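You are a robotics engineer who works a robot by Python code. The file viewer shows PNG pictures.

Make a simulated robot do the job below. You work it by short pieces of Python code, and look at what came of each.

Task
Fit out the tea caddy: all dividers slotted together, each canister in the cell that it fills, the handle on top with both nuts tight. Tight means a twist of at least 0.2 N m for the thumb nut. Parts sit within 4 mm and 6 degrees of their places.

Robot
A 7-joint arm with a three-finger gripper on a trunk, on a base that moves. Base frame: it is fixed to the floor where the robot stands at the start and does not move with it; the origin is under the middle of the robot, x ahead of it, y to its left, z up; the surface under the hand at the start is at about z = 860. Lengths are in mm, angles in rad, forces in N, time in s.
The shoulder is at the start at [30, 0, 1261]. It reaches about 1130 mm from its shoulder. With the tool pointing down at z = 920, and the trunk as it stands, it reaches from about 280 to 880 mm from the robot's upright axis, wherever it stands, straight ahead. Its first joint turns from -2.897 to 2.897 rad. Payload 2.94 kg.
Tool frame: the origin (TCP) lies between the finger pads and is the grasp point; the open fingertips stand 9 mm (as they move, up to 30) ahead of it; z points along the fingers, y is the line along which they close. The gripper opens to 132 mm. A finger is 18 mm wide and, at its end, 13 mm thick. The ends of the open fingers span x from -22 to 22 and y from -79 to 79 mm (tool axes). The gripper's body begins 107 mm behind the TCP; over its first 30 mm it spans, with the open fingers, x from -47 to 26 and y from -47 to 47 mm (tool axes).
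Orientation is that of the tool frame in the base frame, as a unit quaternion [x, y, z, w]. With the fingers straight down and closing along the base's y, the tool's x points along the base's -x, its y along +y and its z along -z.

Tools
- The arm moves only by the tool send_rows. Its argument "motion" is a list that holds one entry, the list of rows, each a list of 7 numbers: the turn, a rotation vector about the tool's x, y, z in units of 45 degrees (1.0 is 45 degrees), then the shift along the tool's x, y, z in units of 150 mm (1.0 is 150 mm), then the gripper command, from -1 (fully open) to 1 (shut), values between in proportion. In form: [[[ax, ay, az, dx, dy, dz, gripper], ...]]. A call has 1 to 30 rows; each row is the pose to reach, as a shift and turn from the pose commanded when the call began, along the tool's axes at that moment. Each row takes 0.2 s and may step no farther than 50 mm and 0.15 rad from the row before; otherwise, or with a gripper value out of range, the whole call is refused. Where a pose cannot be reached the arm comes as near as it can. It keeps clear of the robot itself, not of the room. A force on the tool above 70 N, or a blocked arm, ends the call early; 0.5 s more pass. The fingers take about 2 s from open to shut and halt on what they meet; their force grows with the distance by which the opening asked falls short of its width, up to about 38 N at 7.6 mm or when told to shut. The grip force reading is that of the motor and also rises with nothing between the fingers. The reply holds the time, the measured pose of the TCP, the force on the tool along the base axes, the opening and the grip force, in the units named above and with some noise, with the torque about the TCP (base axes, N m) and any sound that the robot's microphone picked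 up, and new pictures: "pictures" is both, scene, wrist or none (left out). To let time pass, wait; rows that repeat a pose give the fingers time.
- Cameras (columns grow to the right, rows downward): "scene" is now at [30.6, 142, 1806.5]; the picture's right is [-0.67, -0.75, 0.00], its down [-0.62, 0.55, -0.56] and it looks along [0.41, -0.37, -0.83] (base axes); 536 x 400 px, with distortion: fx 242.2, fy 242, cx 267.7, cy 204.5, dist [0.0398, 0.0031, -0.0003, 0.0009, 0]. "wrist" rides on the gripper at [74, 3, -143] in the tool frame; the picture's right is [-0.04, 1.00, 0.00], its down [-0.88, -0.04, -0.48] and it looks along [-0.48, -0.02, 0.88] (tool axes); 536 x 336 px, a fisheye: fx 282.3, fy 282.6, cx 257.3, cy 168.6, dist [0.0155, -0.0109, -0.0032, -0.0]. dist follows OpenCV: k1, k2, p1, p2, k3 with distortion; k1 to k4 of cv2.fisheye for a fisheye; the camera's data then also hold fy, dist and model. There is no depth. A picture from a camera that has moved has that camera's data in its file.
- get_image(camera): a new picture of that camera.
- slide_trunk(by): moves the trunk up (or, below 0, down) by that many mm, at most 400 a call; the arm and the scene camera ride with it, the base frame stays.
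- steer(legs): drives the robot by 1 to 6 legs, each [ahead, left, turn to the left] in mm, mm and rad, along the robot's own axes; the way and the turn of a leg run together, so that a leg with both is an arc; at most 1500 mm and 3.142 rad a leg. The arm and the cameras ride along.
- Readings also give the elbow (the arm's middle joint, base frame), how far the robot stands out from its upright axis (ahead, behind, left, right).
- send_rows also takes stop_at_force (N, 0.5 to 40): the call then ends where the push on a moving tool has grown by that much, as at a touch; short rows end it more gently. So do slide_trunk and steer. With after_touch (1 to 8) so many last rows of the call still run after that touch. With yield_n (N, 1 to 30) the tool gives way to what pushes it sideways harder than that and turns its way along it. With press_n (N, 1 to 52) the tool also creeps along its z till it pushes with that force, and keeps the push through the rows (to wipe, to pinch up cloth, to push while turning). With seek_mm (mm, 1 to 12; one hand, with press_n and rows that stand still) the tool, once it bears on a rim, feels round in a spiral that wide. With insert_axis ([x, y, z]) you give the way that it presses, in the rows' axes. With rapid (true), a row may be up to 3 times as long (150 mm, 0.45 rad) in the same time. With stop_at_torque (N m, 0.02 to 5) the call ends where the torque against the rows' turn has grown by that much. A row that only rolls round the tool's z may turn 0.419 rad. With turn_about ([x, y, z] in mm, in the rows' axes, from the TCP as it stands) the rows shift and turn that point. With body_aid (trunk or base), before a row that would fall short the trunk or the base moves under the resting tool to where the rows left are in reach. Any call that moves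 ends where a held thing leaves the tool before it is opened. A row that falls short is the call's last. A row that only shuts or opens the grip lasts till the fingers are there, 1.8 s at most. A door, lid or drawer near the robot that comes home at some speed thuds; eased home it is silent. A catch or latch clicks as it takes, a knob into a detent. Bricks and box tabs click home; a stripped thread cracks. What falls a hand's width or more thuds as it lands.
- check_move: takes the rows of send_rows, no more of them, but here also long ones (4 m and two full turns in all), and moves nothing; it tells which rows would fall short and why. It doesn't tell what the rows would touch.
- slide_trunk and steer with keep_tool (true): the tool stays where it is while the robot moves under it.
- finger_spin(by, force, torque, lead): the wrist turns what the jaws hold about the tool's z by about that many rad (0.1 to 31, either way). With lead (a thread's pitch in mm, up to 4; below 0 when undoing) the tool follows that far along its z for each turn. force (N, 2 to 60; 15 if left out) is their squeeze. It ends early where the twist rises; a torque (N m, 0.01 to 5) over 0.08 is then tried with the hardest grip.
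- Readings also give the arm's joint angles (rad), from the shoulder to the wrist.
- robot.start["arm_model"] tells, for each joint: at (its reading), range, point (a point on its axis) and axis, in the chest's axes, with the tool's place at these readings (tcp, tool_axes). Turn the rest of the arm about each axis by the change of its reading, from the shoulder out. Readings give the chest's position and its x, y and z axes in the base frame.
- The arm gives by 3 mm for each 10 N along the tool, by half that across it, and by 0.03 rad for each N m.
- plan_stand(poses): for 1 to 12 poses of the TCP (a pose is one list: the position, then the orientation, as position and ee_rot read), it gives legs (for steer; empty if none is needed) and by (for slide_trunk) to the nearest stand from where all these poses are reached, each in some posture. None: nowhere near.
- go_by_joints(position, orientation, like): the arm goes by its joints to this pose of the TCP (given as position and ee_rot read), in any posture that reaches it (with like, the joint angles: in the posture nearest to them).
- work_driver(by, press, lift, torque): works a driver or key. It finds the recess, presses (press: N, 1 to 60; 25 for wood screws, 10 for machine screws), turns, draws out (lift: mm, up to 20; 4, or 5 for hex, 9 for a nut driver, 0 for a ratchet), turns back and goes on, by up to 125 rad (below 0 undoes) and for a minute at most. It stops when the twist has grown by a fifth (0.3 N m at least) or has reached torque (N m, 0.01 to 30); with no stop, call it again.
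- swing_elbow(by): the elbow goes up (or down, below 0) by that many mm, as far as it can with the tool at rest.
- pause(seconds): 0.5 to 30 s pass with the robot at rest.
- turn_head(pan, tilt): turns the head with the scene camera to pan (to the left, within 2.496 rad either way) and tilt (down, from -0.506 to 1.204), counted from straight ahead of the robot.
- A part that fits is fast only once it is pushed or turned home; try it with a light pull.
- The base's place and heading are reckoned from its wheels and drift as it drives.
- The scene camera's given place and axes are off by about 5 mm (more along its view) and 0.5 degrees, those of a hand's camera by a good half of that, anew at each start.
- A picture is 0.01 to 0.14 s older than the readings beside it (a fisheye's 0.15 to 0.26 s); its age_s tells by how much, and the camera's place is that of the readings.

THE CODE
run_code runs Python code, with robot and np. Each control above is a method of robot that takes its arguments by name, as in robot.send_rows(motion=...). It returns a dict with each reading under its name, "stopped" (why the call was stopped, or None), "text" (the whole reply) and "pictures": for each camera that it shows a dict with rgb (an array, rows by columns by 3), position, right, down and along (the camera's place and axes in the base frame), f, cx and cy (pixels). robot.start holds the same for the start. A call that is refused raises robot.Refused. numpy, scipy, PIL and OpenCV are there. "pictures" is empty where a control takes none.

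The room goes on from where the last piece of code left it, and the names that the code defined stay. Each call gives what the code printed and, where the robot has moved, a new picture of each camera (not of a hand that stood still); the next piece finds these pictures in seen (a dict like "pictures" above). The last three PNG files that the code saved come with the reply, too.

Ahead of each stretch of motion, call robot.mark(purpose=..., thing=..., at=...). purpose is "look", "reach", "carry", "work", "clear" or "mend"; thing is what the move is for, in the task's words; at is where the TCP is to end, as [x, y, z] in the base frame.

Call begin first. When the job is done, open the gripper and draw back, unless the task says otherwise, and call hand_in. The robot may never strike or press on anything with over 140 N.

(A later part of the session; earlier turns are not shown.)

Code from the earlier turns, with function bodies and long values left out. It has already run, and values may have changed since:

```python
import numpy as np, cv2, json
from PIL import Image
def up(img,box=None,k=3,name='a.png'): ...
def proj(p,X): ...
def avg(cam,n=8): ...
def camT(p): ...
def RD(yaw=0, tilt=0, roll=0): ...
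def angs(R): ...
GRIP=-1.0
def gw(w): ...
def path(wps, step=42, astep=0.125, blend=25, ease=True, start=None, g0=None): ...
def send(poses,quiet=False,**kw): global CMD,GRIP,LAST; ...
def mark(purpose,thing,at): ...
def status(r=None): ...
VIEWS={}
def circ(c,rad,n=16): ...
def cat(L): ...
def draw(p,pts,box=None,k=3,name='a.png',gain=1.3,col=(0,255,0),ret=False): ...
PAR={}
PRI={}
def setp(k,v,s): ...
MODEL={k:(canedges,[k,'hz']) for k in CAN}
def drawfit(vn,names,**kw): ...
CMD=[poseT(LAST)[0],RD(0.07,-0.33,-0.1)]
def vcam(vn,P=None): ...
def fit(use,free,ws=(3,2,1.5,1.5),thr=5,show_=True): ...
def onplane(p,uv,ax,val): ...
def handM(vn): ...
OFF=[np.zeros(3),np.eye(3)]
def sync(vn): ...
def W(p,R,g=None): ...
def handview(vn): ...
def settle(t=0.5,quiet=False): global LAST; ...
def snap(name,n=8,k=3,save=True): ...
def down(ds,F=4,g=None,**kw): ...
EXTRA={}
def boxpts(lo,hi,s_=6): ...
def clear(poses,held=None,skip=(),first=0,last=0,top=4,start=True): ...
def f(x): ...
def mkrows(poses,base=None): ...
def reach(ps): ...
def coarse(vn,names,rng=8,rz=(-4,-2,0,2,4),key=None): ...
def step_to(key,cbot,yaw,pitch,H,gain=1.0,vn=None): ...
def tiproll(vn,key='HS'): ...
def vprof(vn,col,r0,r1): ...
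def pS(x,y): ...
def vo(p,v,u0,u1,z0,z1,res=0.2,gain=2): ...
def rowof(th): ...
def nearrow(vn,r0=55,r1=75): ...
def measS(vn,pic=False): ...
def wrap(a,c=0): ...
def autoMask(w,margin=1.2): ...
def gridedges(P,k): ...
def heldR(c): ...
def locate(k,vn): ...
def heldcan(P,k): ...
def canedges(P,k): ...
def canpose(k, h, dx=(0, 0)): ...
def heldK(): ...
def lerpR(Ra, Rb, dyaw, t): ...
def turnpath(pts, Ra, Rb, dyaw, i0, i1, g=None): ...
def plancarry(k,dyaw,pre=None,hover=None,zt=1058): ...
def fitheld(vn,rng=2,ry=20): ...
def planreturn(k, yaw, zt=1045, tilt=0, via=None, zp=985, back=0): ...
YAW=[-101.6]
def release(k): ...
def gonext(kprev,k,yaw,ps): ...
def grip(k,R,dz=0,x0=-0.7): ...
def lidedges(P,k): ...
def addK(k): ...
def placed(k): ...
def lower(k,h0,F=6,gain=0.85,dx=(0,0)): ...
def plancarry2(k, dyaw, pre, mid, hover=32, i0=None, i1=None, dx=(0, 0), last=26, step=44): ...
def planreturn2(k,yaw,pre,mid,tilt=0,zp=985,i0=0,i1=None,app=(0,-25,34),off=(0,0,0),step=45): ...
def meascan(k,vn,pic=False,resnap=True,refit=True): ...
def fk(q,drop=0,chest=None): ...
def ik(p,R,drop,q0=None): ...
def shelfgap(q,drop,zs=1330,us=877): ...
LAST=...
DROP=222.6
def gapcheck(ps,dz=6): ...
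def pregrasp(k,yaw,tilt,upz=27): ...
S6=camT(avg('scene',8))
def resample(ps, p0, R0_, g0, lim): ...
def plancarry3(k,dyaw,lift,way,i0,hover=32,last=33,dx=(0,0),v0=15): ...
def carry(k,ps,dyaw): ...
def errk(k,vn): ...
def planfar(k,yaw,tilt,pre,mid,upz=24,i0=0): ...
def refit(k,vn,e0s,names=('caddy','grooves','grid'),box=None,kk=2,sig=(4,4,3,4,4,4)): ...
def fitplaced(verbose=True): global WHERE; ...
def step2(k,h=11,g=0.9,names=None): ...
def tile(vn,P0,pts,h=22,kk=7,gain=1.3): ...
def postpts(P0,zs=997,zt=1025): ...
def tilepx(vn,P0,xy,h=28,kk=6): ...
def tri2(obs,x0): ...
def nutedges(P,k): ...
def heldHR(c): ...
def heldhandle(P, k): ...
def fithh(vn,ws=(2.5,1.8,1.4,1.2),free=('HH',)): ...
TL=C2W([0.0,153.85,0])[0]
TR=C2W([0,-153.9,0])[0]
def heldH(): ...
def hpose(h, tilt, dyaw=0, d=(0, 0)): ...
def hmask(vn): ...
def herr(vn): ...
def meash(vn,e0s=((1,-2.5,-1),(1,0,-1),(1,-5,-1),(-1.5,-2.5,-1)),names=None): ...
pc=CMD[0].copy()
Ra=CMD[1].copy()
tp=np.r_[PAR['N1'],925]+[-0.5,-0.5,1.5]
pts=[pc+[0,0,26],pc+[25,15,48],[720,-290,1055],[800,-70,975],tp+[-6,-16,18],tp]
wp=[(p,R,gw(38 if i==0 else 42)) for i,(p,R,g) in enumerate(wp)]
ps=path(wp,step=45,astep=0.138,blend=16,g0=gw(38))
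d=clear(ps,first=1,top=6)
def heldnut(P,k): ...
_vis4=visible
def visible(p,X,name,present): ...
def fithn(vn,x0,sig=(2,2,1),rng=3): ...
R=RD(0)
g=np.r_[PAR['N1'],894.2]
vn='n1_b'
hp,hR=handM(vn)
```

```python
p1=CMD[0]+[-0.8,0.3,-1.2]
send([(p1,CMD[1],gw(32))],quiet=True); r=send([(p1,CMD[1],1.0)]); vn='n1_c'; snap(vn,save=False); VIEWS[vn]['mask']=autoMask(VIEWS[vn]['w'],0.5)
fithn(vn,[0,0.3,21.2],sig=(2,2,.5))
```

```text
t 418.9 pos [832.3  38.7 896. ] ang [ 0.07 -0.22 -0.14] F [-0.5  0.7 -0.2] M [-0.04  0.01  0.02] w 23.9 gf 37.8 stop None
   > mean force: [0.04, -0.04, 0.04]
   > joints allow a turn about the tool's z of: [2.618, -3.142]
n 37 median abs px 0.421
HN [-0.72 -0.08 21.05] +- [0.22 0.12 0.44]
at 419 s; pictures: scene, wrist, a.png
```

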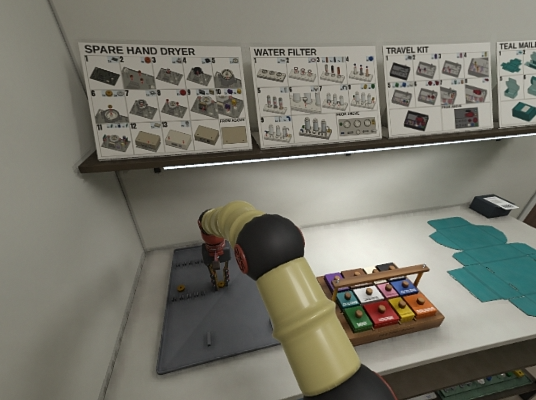

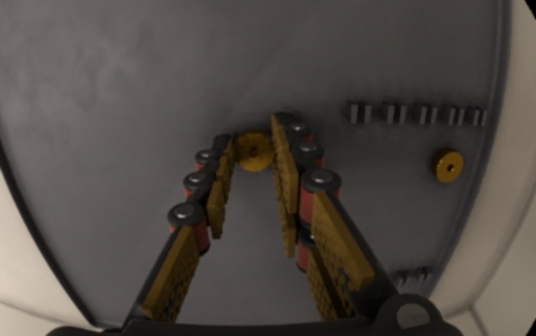

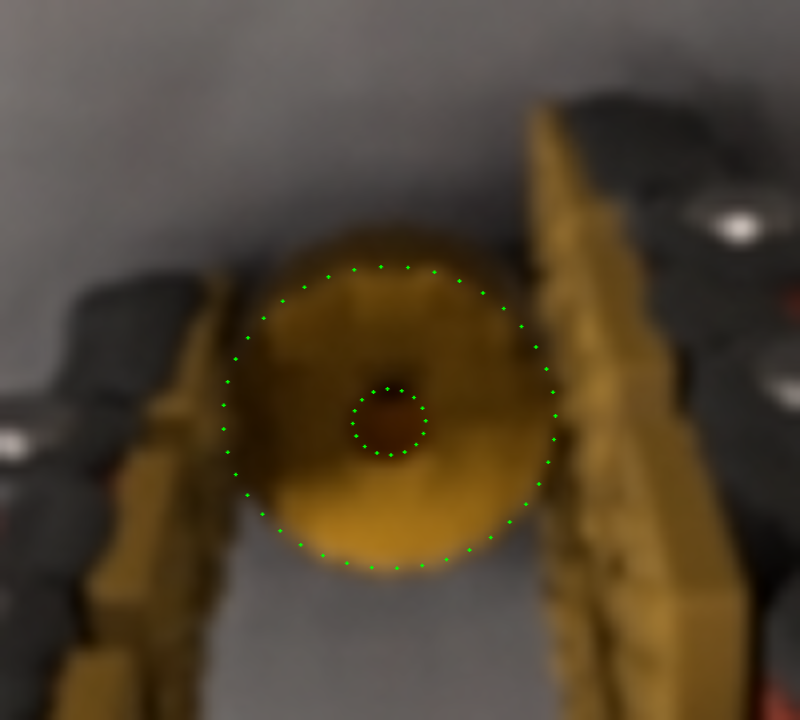

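```python
HN0=np.array([-0.55,0.2,21.1]); NT=11.3
EXTRA.pop('N1',None); SL=TL-[0.65,0,0]; SR=TR-[1.1,0,0]
def npose(S,h,yaw,d=(0,0)):
    R=RD(yaw); return S+[d[0],d[1],h]-R@(HN0+[0,0,NT]),R
def nutpts(): return HN0+boxpts([-13,-13,0],[13,13,NT],6)
pc=CMD[0].copy(); Ra=CMD[1].copy(); OFF[0]=np.array([-0.5,1.5,-0.5]); OFF[1]=np.eye(3)
tp,tR,_=W(*npose(SL,40,90))
pts=[pc+[-3,-4,35],[770,-90,1030],[665,-265,1108],tp]
ps=path(turnpath(pts,Ra,tR,90,0,3),step=45,astep=0.138,blend=22); end=ps[-1][0]
ps=resample(ps,pc,Ra,GRIP,lambda x,s:min(50,20+0.6*s,12+0.5*np.linalg.norm(x-end)))
d=clear(ps,nutpts(),first=1,top=5); gapcheck(ps[::2],1)
if d>15 and reach(ps):
    mark('carry','thumb nut',npose(SL,0,90)[0]); send(ps); YAW[0]=90; settle(quiet=True); vn='n1_d'; snap(vn,save=False); VIEWS[vn]['mask']=autoMask(VIEWS[vn]['w'],0.5)
    up(np.clip(VIEWS[vn]['f32']*1.3,0,255).astype(np.uint8),(205,80,305,190),8,'w.png'); up(VIEWS[vn]['rgb'],None,2,'a.png')
```

```text
rows 15 closest: [((26.5, 1), ('held', 'table')), ((29.2, 1), ('hand', 'table')), ((39.1, 14), ('held', 'post L')), ((42.3, 14), ('hand', 'post L')), ((46.0, 1), ('hand', 'rack near'))]
shelf gap, q4, err: [(98, np.float64(1.2), np.float64(0.0)), (62, np.float64(1.26), np.float64(0.0)), (49, np.float64(1.32), np.float64(0.0)), (64, np.float64(1.37), np.float64(0.0)), (97, np.float64(1.42), np.float64(0.0)), (131, np.float64(1.45), np.float64(0.0)), (163, np.float64(1.47), np.float64(0.0)), (178, np.float64(1.49), np.float64(0.0))]
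every row is in reach
t 421.0 pos [ 760.1 -114.9 1042.6] ang [40.48  0.42  0.25] F [ 0.9 -0.6 -0.7] M [-0.04  0.04 -0.02] w 0.1 gf 29.2 stop stopped in row 9: the held thing left the tool; the commanded pose is now the measured one
   > joints allow a turn about the tool's z of: [3.665, -2.269]
   > stopped in row 9: the held thing left the tool; the commanded pose is now the measured one
at 422 s; pictures: scene, wrist, w.png, a.png
```

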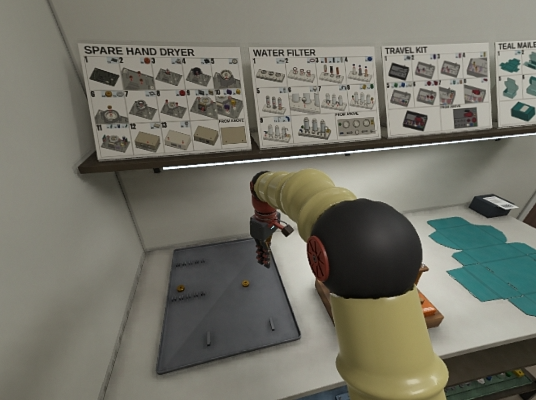

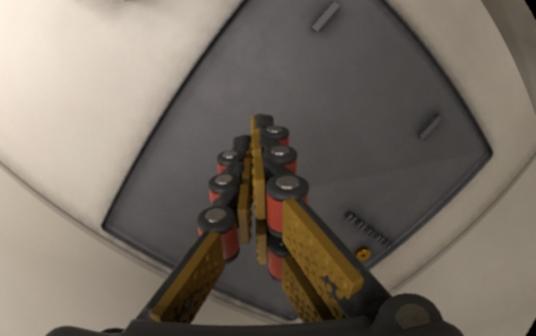

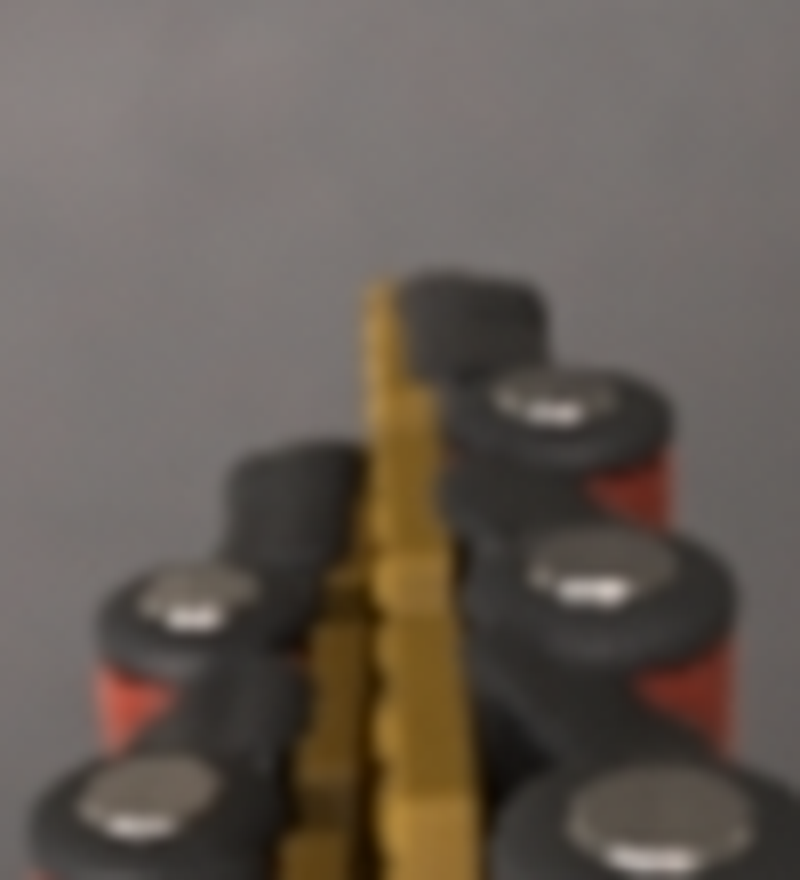

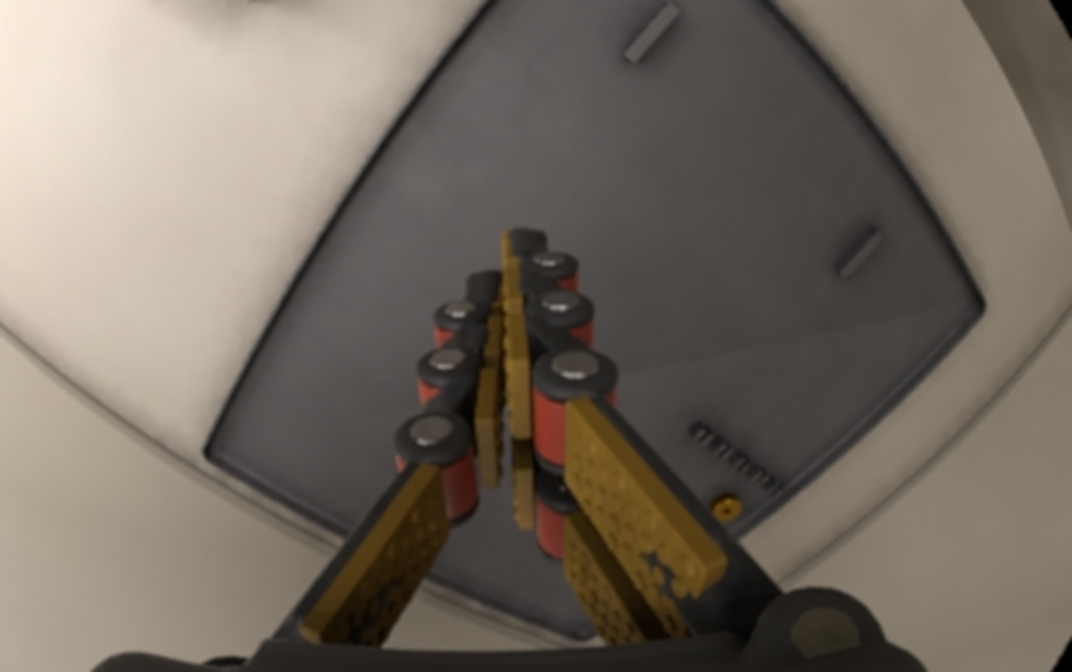

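```python
YAW[0]=angs(CMD[1])[0]; print(LAST['text'])
S10=camT(avg('scene',10)); VIEWS['S10']=S10
def blob(S,c,h=7):
    f=S['f32'][c[1]-h:c[1]+h+1,c[0]-h:c[0]+h+1]; w=np.clip(f[...,0]-f[...,2]-12,0,None); yy,xx=np.mgrid[-h:h+1,-h:h+1]; return np.array([c[0]+(w*xx).sum()/w.sum(),c[1]+(w*yy).sum()/w.sum()])
n_new=onplane(S10,blob(S10,(246,283)),2,871); n2=onplane(S10,blob(S10,(181,289)),2,871)
o1=onplane(S6,blob(S6,(220,284),6),2,871); o2=onplane(S6,blob(S6,(180,288)),2,871)
print(n_new,n2,o1,o2,PAR['N1'],PAR['N2'])
N1new=n_new[:2]+(PAR['N1']-o1[:2])+(o2-n2)[:2]; print(N1new)
up(np.clip(S10['f32']*1.5,0,255).astype(np.uint8),(165,260,275,310),10,'s.png')
```

```text
clock: 421.6
position: [714.5, -275.8, 1043.9]
ee_rot: [-0.243, 0.97, 0.001, 0.007]
ft_force: [0.5, -0.4, -0.3]
mean force: [0.26, -0.15, 0.18]
ft_torque: [-0.02, 0.07, 0.02]
gripper_width: 0.1
grasp_force: 30.0
joint angles: [0.178, 0.098, 0.407, 1.464, 0.012, 1.161, -0.67]
elbow: [316.9, -207.9, 1436.8]
trunk travel left (down, up): [-103.0, 437.0]
robot x, y, heading: [123.0, -181.7, 0.006]
stands out: [642.0, 302.0, 273.0, 270.0]
chest position: [126.8, -180.6, 1036.5]
chest axes: [[1.0, 0.0045, -0.0045], [-0.0045, 1.0, -0.0002], [0.0045, 0.0003, 1.0]]
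head pan, tilt: [-0.452, 0.55]
[824.37552302 -53.53667746 871.        ] [858.38371143 186.21661473 871.        ] [842.6280749   39.07634823 871.        ] [858.28745162 186.2237569  871.        ] [834.72539527  38.26666972] [850.45095605 184.56785425]
[816.37658358 -54.33921379]
at 422 s; pictures: s.png
```

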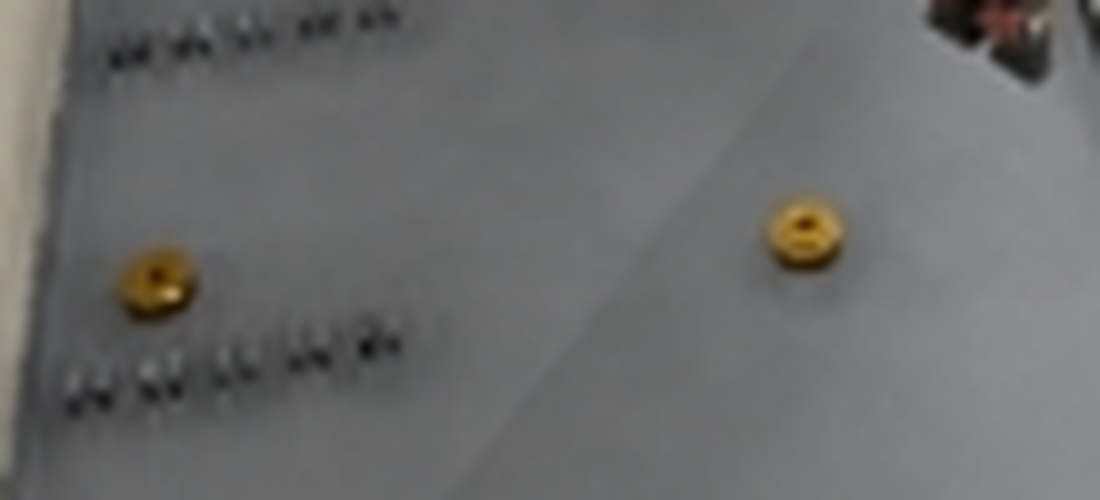

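```python
def crop(S,c,h=9,k=22,g=1.6): return np.clip(cv2.resize(S['f32'][c[1]-h:c[1]+h+1,c[0]-h:c[0]+h+1],None,fx=k,fy=k,interpolation=cv2.INTER_CUBIC)*g,0,255).astype(np.uint8)
Image.fromarray(np.hstack([crop(S6,(220,285)),crop(S10,(245,284)),crop(S10,(180,289))])).save('s.png')
N1o=PAR['N1'].copy(); vs=[v for v in VIEWS if not v.startswith('H') and 'tool' in VIEWS[v]]
cand=[]
for v in vs:
    try: p=vcam(v)
    except Exception: continue
    for nm in('N1','N2'):
        X=np.r_[PAR[nm],868]; d=X-p['position']; q=proj(p,X[None])[0]
        if 20<q[0]<515 and 15<q[1]<315 and d@p['along']>0 and not v.startswith('n1'):
            m=autoMask(VIEWS[v]['w'])
            if m[int(q[1]),int(q[0])]==0: cand.append((np.degrees(np.arctan2(np.hypot(d[0],d[1]),-d[2])).round(),np.linalg.norm(d).round(),v,nm))
cand.sort(key=lambda t:-np.sin(np.radians(t[0]))/t[1]); print(cand[:12])
T=[tile(v,np.r_[PAR[nm],868],None,h=20,kk=9,gain=1.8) for a,d,v,nm in cand[:10]]
Image.fromarray(np.vstack([np.hstack(T[:5]),np.hstack(T[5:])])).save('a.png')
```

```text
Traceback (most recent call last):
  File "code182", line 11, in <module>
    m=autoMask(VIEWS[v]['w'])
               ~~~~~~~~^^^^^
KeyError: 'w'
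at 422 s; pictures: s.png
```

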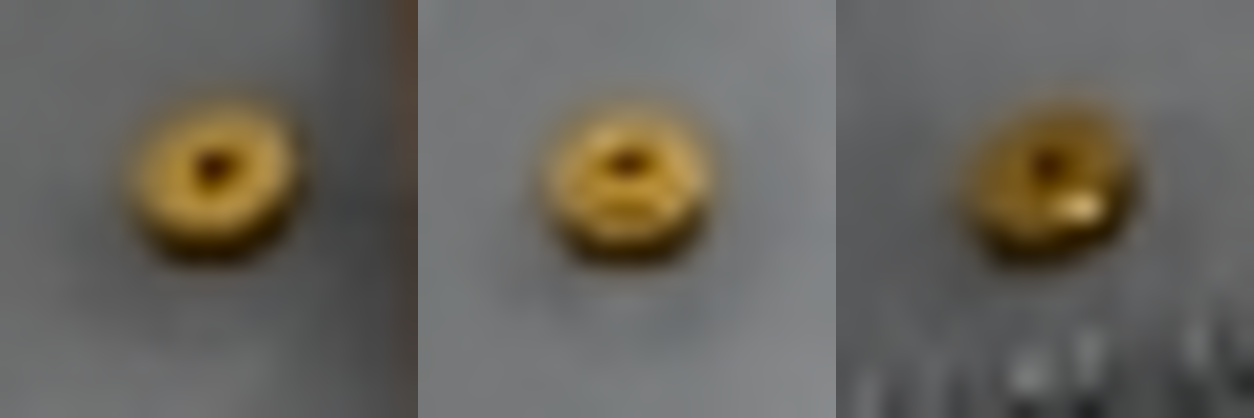

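```python
PAR['N1'][:]=N1new; PRI['N1'][:]=N1new; EXTRA['N1']=(*N1new,0,24,24,860,875)
tp=np.r_[N1new,922]+[-1.5,0,-1]
ps=path([(tp+[-14,-16,42],RD(76),gw(42)),(tp,RD(90),gw(42))],step=40,astep=0.138,g0=gw(20)); clear(ps); print(len(ps))
if reach(ps):
    mark('mend','thumb nut',[*N1new,893]); send(ps); YAW[0]=90; settle(quiet=True); vn='n1_e'; snap(vn,save=False); VIEWS[vn]['mask']=autoMask(VIEWS[vn]['w'],0.5)
    draw(VIEWS[vn],None,box=(215,95,295,165),k=12,gain=1.6,name='w.png'); up(VIEWS[vn]['rgb'],None,2,'a.png')
```

```text
rows 8 closest: [((19.7, 7), ('hand', 'N1')), ((31.0, 7), ('hand', 'table')), ((53.1, 2), ('hand', 'shelf')), ((130.3, 7), ('hand', 'rack near'))]
8
every row is in reach
t 423.5 pos [812.1 -53.1 921.1] ang [89.85 -0.05 -0.25] F [ 0.3 -0.5  0.2] M [-0.02  0.04 -0.02] w 41.3 gf 0.1 stop None
   > joints allow a turn about the tool's z of: [4.363, -1.571]
at 424 s; pictures: scene, wrist, w.png, a.png
```

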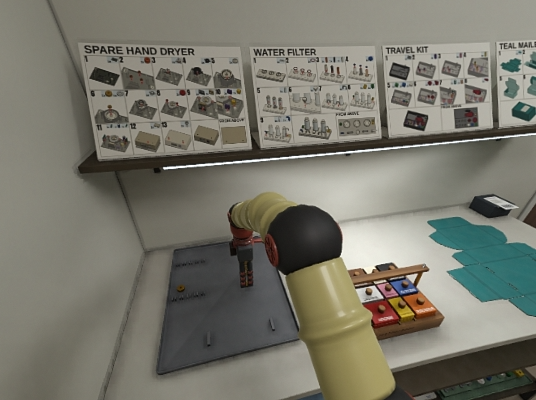

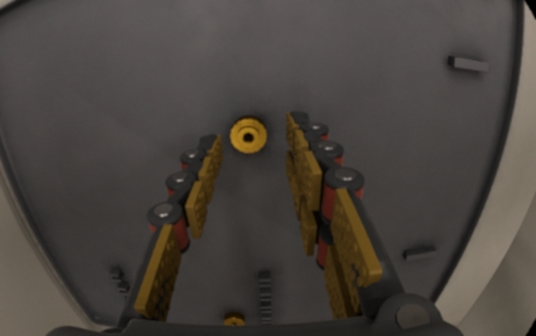

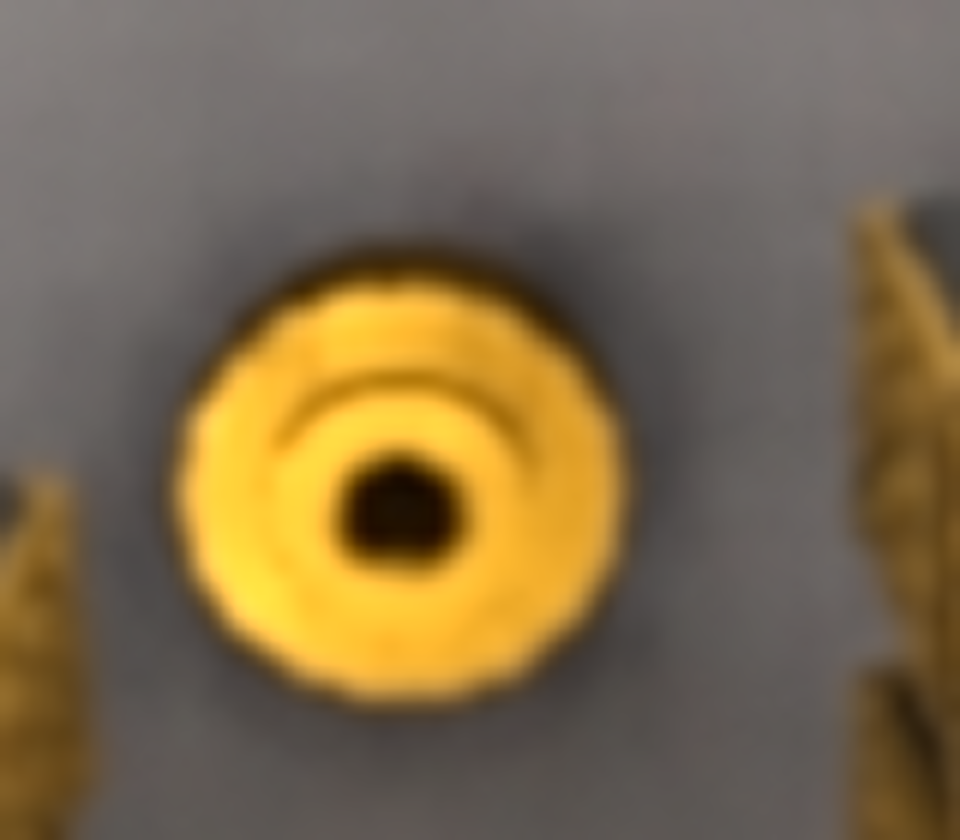

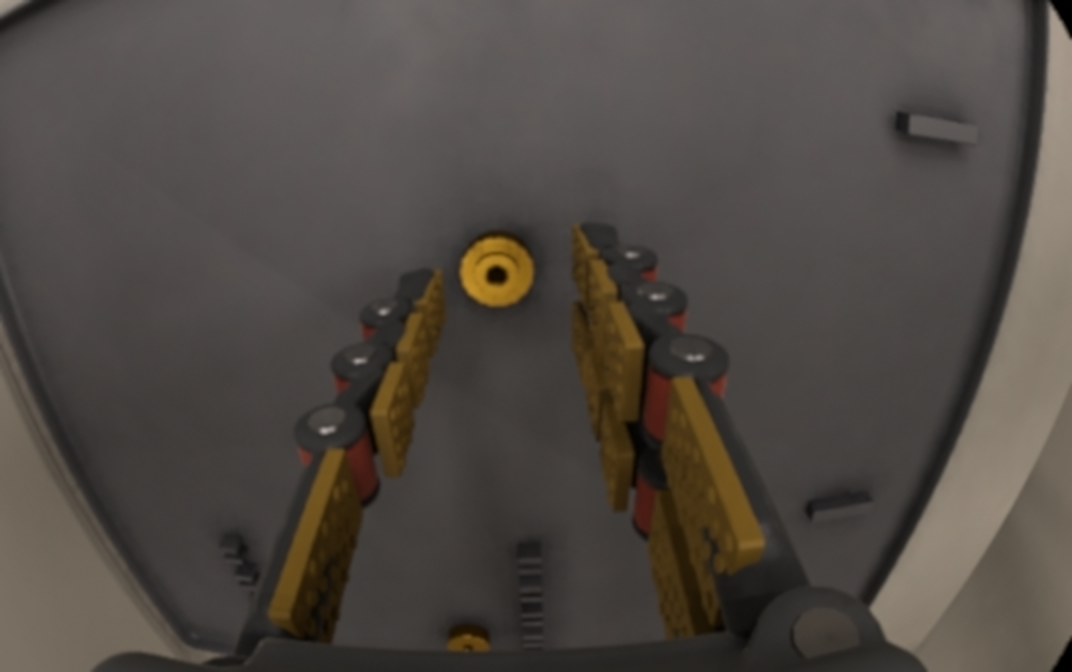

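```python
def flipnut(P,k):
    c=P[k]; r,rh,zd,zt,rb=P['fz']; return cat([circ([c[0],c[1],zd],r,40),circ([c[0],c[1],zt],rb,14)])
setp('fz',[12.9,7.2,869.8,873,2.9],[.05,.3,1,.3,.3]); setp('NF',N1new,[5,5]); MODEL['NF']=(flipnut,['NF','fz'])
_vis5=visible
def visible(p,X,name,present):
    if name=='NF': return np.ones(len(X),bool)
    return _vis5(p,X,name,present)
setp('e_'+vn,[2.3,-1,-2,0,0,0],[.1,.1,.1,.1,.1,.1]); PAR['NF'][:]-=coarse(vn,['NF'],6,rz=(0,))[:2]; PRI['NF'][:]=PAR['NF']; fit({vn:['NF']},['NF','fz'],ws=(2,1.5,1.2),thr=3); sync(vn)
drawfit(vn,['NF'],box=(215,95,295,165),k=10); Image.open('a.png').save('w.png')
S11=camT(avg('scene',8)); hp,hR=handM(vn); hp=hp+[7.8,1,0]
pts=np.array([[x,y,z] for x in(-47,26) for y in(47,) for z in(-107,-137)]+[[x,0,z] for x in(-60,) for z in(-137,-170,-200,-235,-268)]+[[22,34,29],[-22,34,29]])
draw(S11,hp+pts@hR.T,box=(205,185,295,300),k=9,gain=1.6)
```

```text
n 54 median abs px 0.121
NF [819.05 -53.6 ] +- [0.07 0.16]
fz [ 12.93   7.2  870.41 873.03   3.53] +- [0.04 0.3  0.42 0.28 0.09]
hand [814.72 -54.32 919.3 ] [89.85  0.04 -0.32] cmd-hand [ 0.16 -0.02  1.7 ] [-0.03  0.32  0.15]
at 424 s; pictures: w.png, a.png
```

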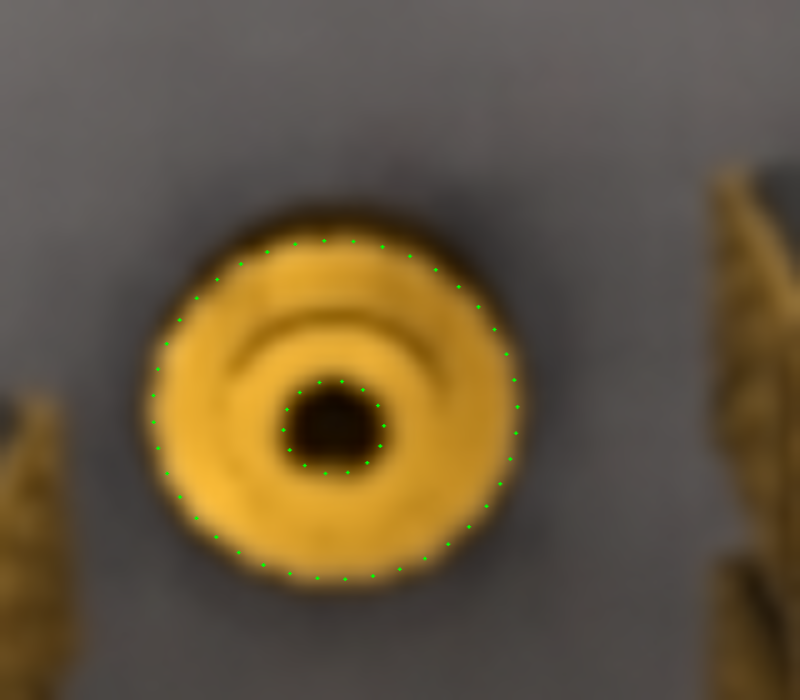

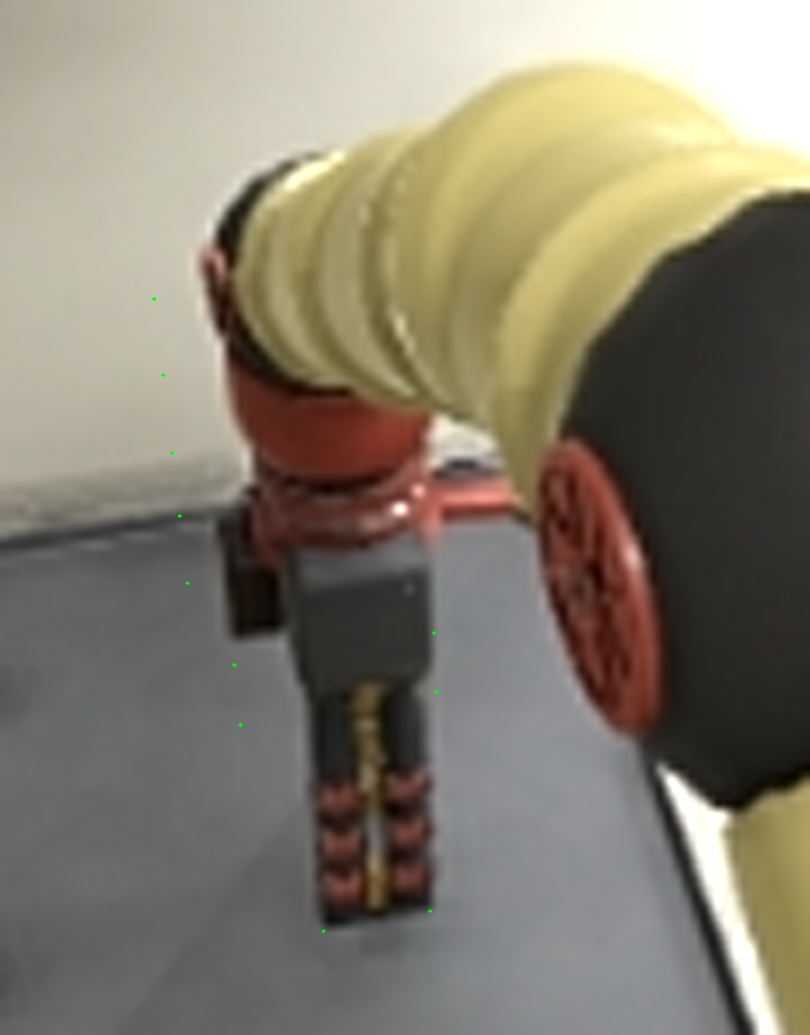

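```python
R=RD(90); g=np.r_[PAR['NF']+[0.0,-7.0],892.6]-R[:,1]*0.2
mark('mend','thumb nut',g)
send([W(g+[0,0,16],R,gw(40)),W(g+[0,0,6],R,gw(37)),W(g+[0,0,1.5],R,gw(36)),W(g,R,gw(35)),W(g,R,gw(35))]); vn='n1_f'; snap(vn,save=False)
def heldflip(P,k):
    c=P[k]; return cat([circ(c[:3],12.93,40),circ([c[0],c[1],c[2]-2.7],3.5,14)])
MODEL['HF']=(heldflip,['HF']); _vis6=visible
def visible(p,X,name,present):
    if name=='HF': return np.ones(len(X),bool)
    return _vis6(p,X,name,present)
def fithf(vn,x0,sig=(2,2,.7)):
    hv=handview(vn); VIEWS[hv]['mask']=autoMask(VIEWS[vn]['w'],0.5); setp('HF',x0,list(sig)); PAR['HF'][:2]-=coarse(hv,['HF'],3,rz=(0,))[:2]; PRI['HF'][:2]=PAR['HF'][:2]
    fit({hv:['HF']},['HF'],ws=(2,1.5,1.2,1.2),thr=2.5); drawfit(hv,['HF'],k=8,box=(205,105,305,195),gain=1.6)
fithf(vn,[-7,0,22.4])
```

```text
t 426.0 pos [818.2 -60.6 896.1] ang [89.85 -0.07 -0.09] F [-0.4 -0.1  0.3] M [0.03 0.03 0.03] w 35.4 gf 0.0 stop None
   > joints allow a turn about the tool's z of: [4.363, -1.571]
n 54 median abs px 0.145
HF [-8.16 -0.06 22.39] +- [0.24 0.06 0.46]
at 426 s; pictures: scene, wrist, a.png
```

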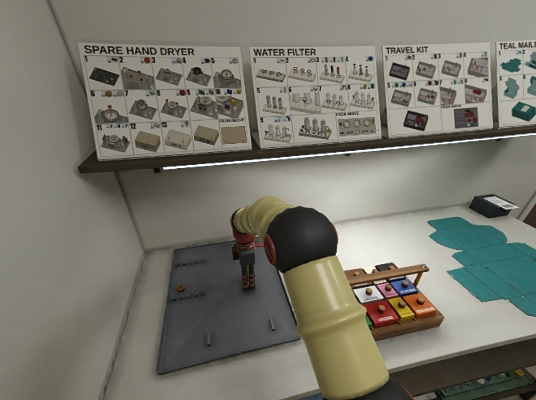

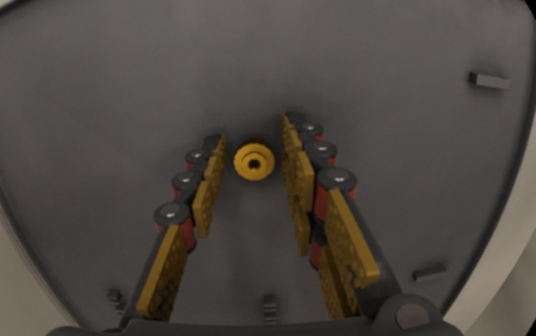

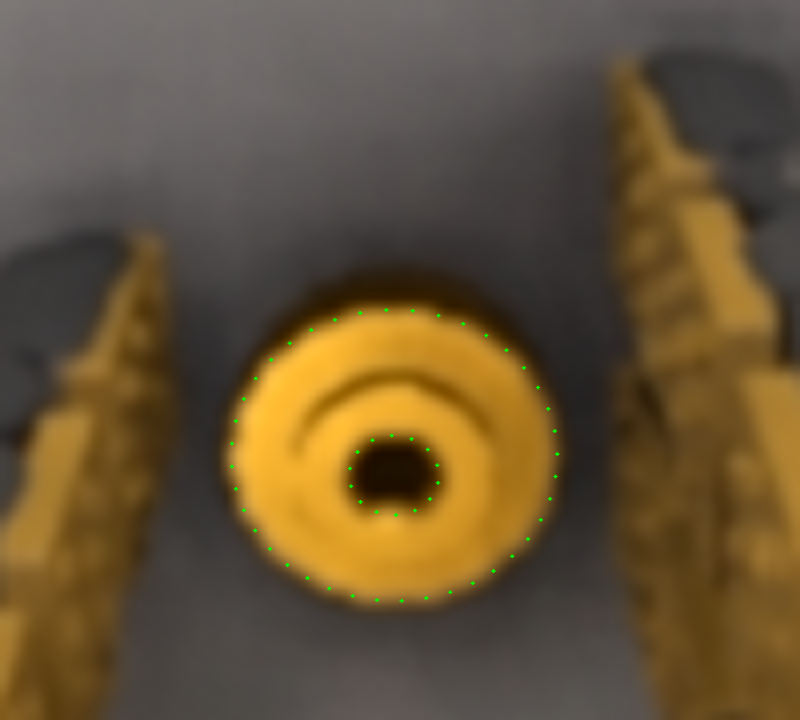

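```python
p0=CMD[0].copy(); R0c=CMD[1].copy()
r=send([(p0+[0,1.7,-0.4],R0c,gw(33)),(p0+[0,1.7,-1.6],R0c,gw(32)),(p0+[0,1.7,-2.8],R0c,gw(32))],stop_at_force=2)
r=send([(CMD[0],CMD[1],gw(15))]); vn='n1_g'; snap(vn,save=False); fithf(vn,[-6.3,0,21.6])
```

```text
t 427.2 pos [817.9 -60.1 894.2] ang [89.85  0.32  0.04] F [ 0.3 -0.4  0.4] M [-0.02  0.02  0.02] w 32.1 gf 0.1 stop None
   > joints allow a turn about the tool's z of: [4.363, -1.571]
t 428.4 pos [818.1 -59.9 893.6] ang [89.76  0.23  0.11] F [ 1.2 -0.5 -0.3] M [ 0.   -0.01 -0.02] w 25.3 gf 34.3 stop None
   > mean force: [-0.34, -0.22, 0.06]
   > joints allow a turn about the tool's z of: [4.363, -1.571]
n 39 median abs px 0.138
HF [-6.72  0.12 21.2 ] +- [0.26 0.1  0.52]
at 428 s; pictures: scene, wrist, a.png
```

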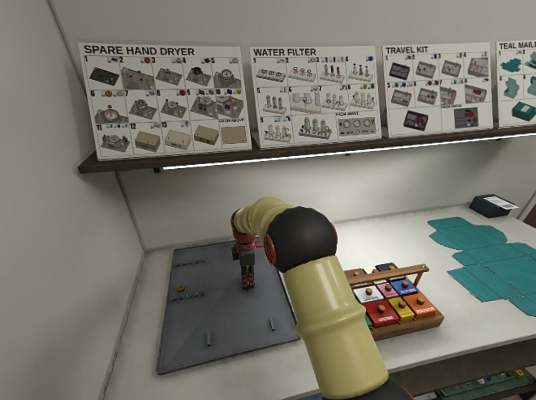

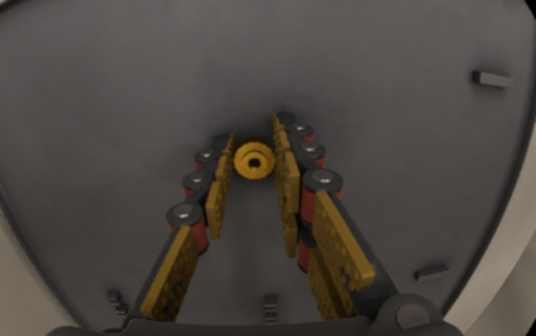

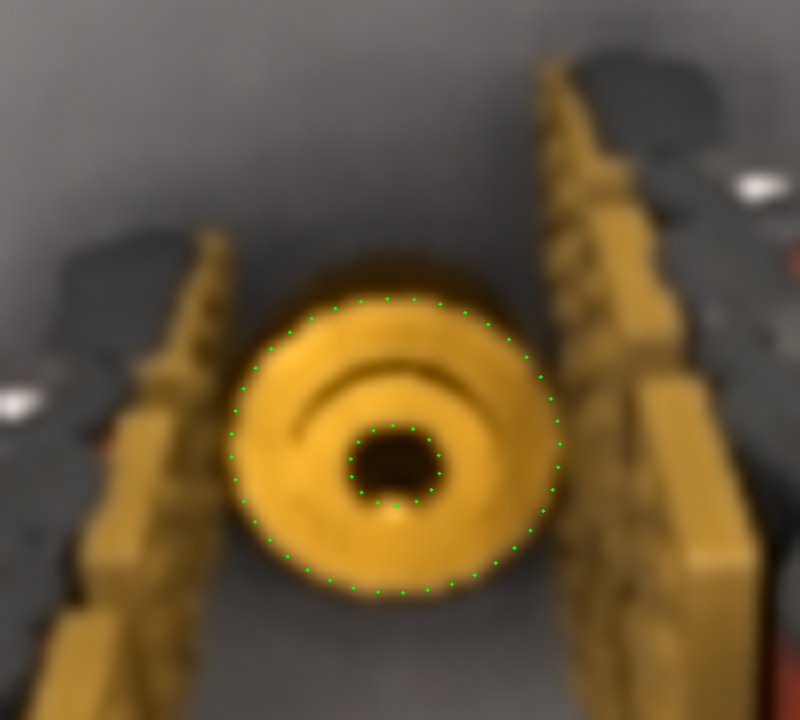

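```python
CH=np.array([-6.7,0.1,25.2]); ZT=862.0
LOW=np.array([[-22,0,29],[-23,0,-60],[-47,0,-107],[-47,0,-170],[22,0,29]])
def layp(t,c2,cl):
    R=RD(90,t); z=ZT+cl-(LOW@R.T)[:,2].min(); xy=np.array(c2)-(R@CH)[:2]; return np.r_[xy,z],R
hp0=np.array([819.0,-59.9,891.0]); OFF[0]=CMD[0]-hp0; OFF[1]=np.eye(3); print(OFF[0])
c0=(hp0+RD(90)@CH)[:2]; c1=np.array([770.,-120.])
ps=[W(hp0+[0,0,7],RD(90),GRIP),W(hp0+[0,0,15],RD(90),GRIP)]
ts=np.array([3,8,14.5,21.5,28.5,35.5,42.5,49.5,56.5,63,68.5,73,76,78]); cls=[18,20,20,20,20,20,20,20,20,20,19,17,14,12]
for t,cl in zip(ts,cls): ps.append(W(*layp(-t,c0+(c1-c0)*t/78,cl),GRIP))
print(np.array([p[0] for p in ps]).round()); t=robot.check_move(motion=[mkrows(ps)]); print(t['text'])
q=np.array(LAST['joint angles'])
for p,R,g in ps[2::3]+ps[-1:]:
    q,e=ik(p,R,DROP,q); _,_,P_,A_=fk(q,DROP); print(q.round(2),round(e,1),'wrist',P_[5].round(),'elbow',P_[3].round())
```

```text
[0.40769406 0.97742694 0.5       ]
[[819. -59. 898.]
 [819. -59. 906.]
 [818. -60. 911.]
 [814. -62. 914.]
 [810. -65. 916.]
 [806. -68. 918.]
 [802. -70. 918.]
 [797. -73. 919.]
 [793. -77. 919.]
 [788. -80. 918.]
 [784. -83. 917.]
 [780. -87. 915.]
 [776. -90. 913.]
 [774. -93. 909.]
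 [772. -94. 905.]
 [771. -96. 902.]]
every row is in reach
[ 0.06  0.33  0.51  1.3  -0.06  1.01 -1.38] 0.0 wrist [ 818.  -46. 1178.] elbow [ 453. -104. 1367.]
[-0.06  0.36  0.51  1.29 -0.4   1.13 -1.09] 0.0 wrist [ 806.   31. 1167.] elbow [ 453.  -70. 1361.]
[-0.17  0.45  0.5   1.28 -0.7   1.32 -0.85] 0.0 wrist [ 793.  105. 1116.] elbow [ 468.  -30. 1336.]
[-0.25  0.57  0.5   1.27 -0.92  1.54 -0.69] 0.0 wrist [ 780.  152. 1037.] elbow [ 490.    6. 1295.]
[-0.27  0.68  0.5   1.26 -1.04  1.68 -0.61] 0.0 wrist [772. 166. 970.] elbow [ 509.   25. 1258.]
[-0.27  0.7   0.5   1.26 -1.05  1.7  -0.6 ] 0.0 wrist [771. 166. 958.] elbow [ 512.   28. 1251.]
at 428 s; pictures: scene, wrist
```

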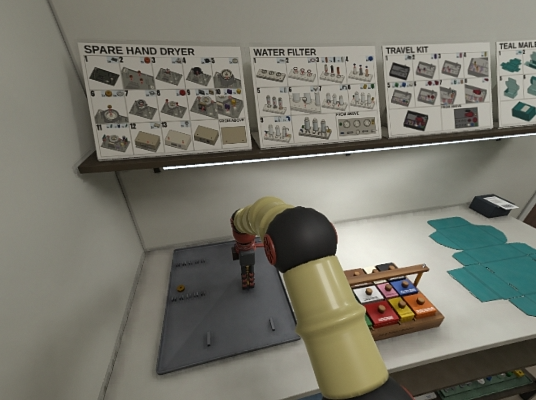

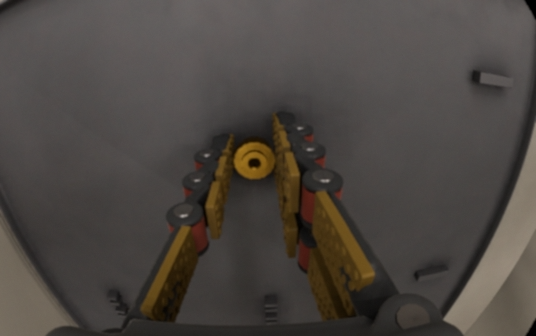

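```python
mark('mend','thumb nut',layp(-78,c1,1)[0]); r=send(ps[:2])
if not r['stopped'] and r['gripper_width']>24: r=send(ps[2:])
settle(quiet=False); vn='n1_h'; snap(vn,save=False); fithf(vn,[-6.7,0.1,21.2]); status()
S12=camT(avg('scene',6)); up(np.clip(S12['f32']*1.4,0,255).astype(np.uint8),(150,230,310,350),6,'s.png')
```

```text
t 429.3 pos [817.1 -60.8 908.4] ang [89.85  0.04 -0.32] F [ 0.   0.4 -0.8] M [0.   0.04 0.  ] w 25.3 gf 34.5 stop None
   > joints allow a turn about the tool's z of: [4.363, -1.571]
t 433.0 pos [769.  -95.9 903.3] ang [ 88.59 -77.72  -1.29] F [ 0.1 -0.1 -0.3] M [ 0.02  0.01 -0.04] w 25.3 gf 34.5 stop None
   > joints allow a turn about the tool's z of: [3.665, -2.443]
t 433.5 pos [769.2 -95.9 903.2] ang [ 88.45 -77.66  -1.6 ] F [-0.4  1.2 -0.4] M [-0.02 -0.01  0.01] w 25.3 gf 34.6 stop None
   > mean force: [0.06, -0.14, -0.29]
n 31 median abs px 0.229
HF [-6.53  0.16 21.61] +- [0.35 0.12 0.62]
q [-0.269, 0.654, 0.543, 1.258, -1.054, 1.693, -0.586] elbow [ 504.   27. 1259.] trunk [-103.0, 437.0] base [123.1, -181.7, 0.006]
at 434 s; pictures: scene, wrist, a.png, s.png
```

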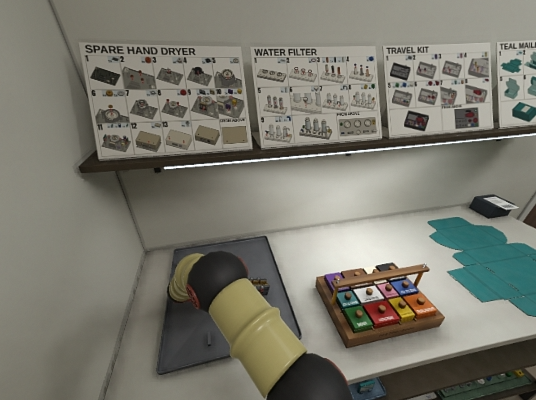

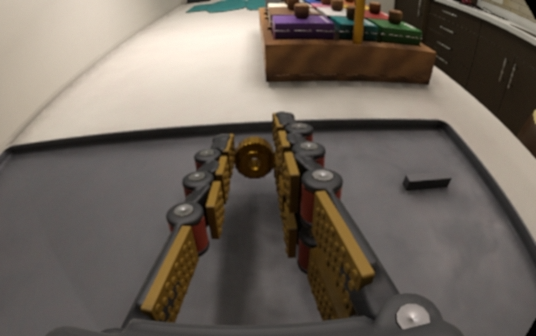

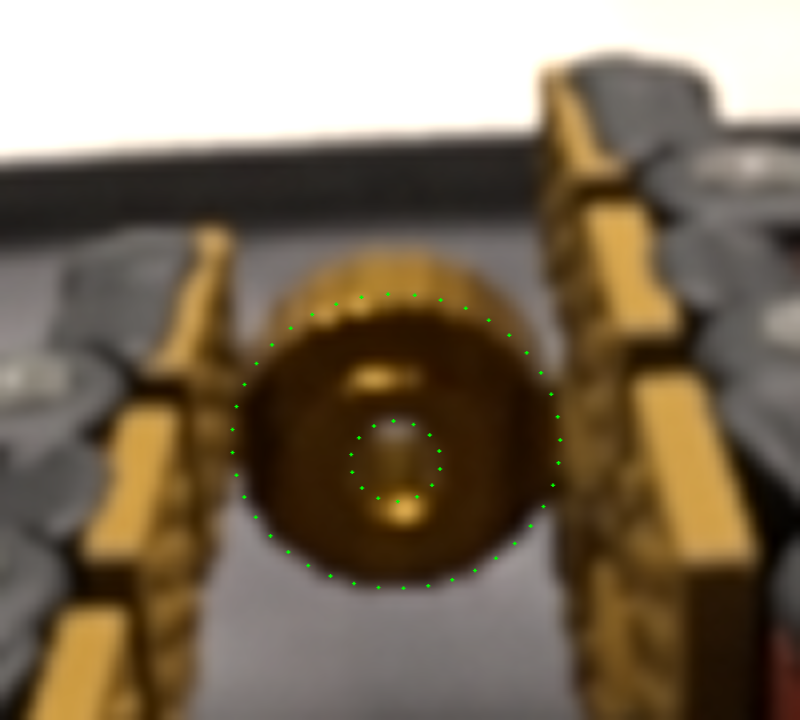

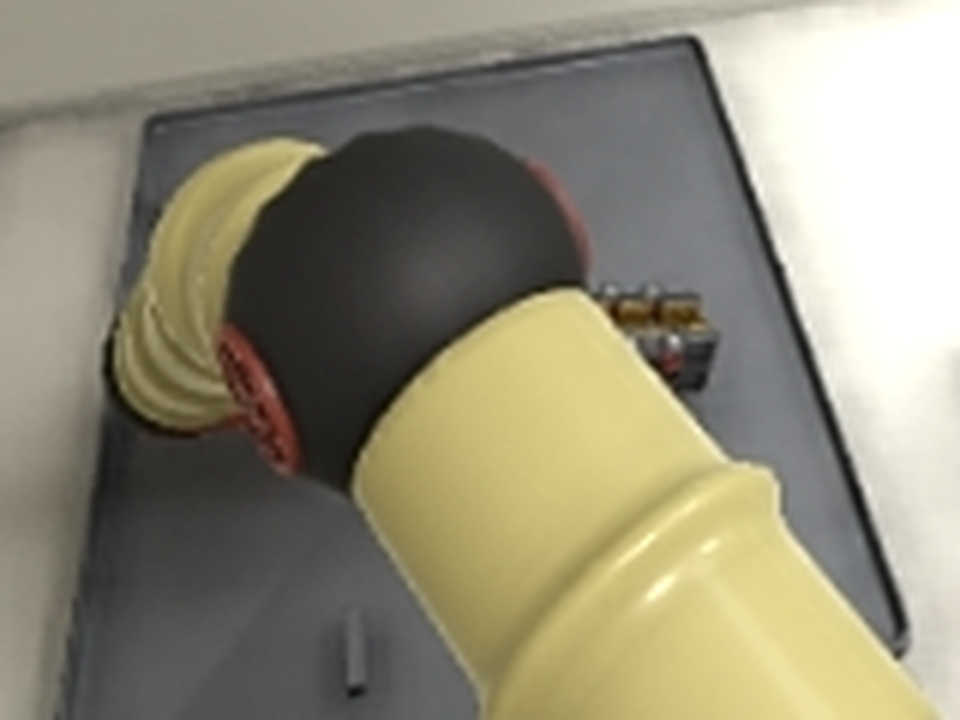

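```python
z0=CMD[0][2]; r=down([4,4,2.5,2,2,2,2],F=2.5); print('went',z0-CMD[0][2])
```

```text
t 435.2 pos [767.6 -96.8 891.6] ang [ 88.91 -77.79  -1.14] F [ 0.1  0.3 -0.6] M [ 0.03 -0.03  0.  ] w 25.3 gf 34.6 stop stopped in row 6: the force on the tool changed by as much as was asked; the commanded pose now lies on the row's line, as far along as the tool got
   > joints allow a turn about the tool's z of: [3.665, -2.443]
   > stopped in row 6: the force on the tool changed by as much as was asked; the commanded pose now lies on the row's line, as far along as the tool got
went 10.448686249858724
at 435 s; pictures: scene, wrist
```

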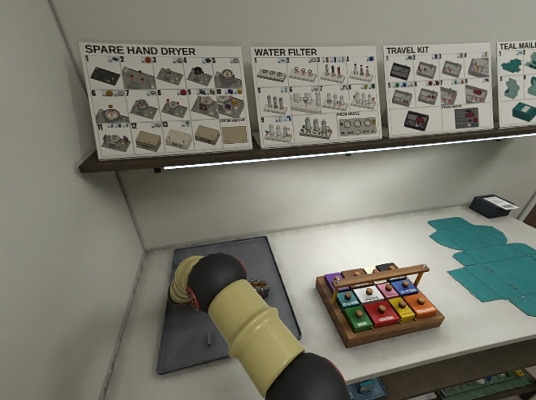

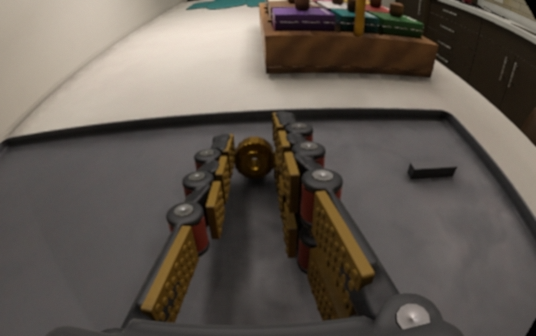

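```python
r=send([(CMD[0],CMD[1],gw(29.5))]); settle(quiet=True); vn='n1_i'; snap(vn,save=False); draw(VIEWS[vn],None,box=(195,105,315,215),k=8,gain=1.6)
```

```text
t 436.1 pos [768.1 -96.6 891.4] ang [ 88.8  -77.79  -1.03] F [0.1 0.2 1.5] M [-0.03  0.06  0.01] w 29.0 gf 0.3 stop None
   > mean force: [-0.27, 0.22, 1.05]
   > joints allow a turn about the tool's z of: [3.665, -2.443]
at 437 s; pictures: scene, wrist, a.png
```

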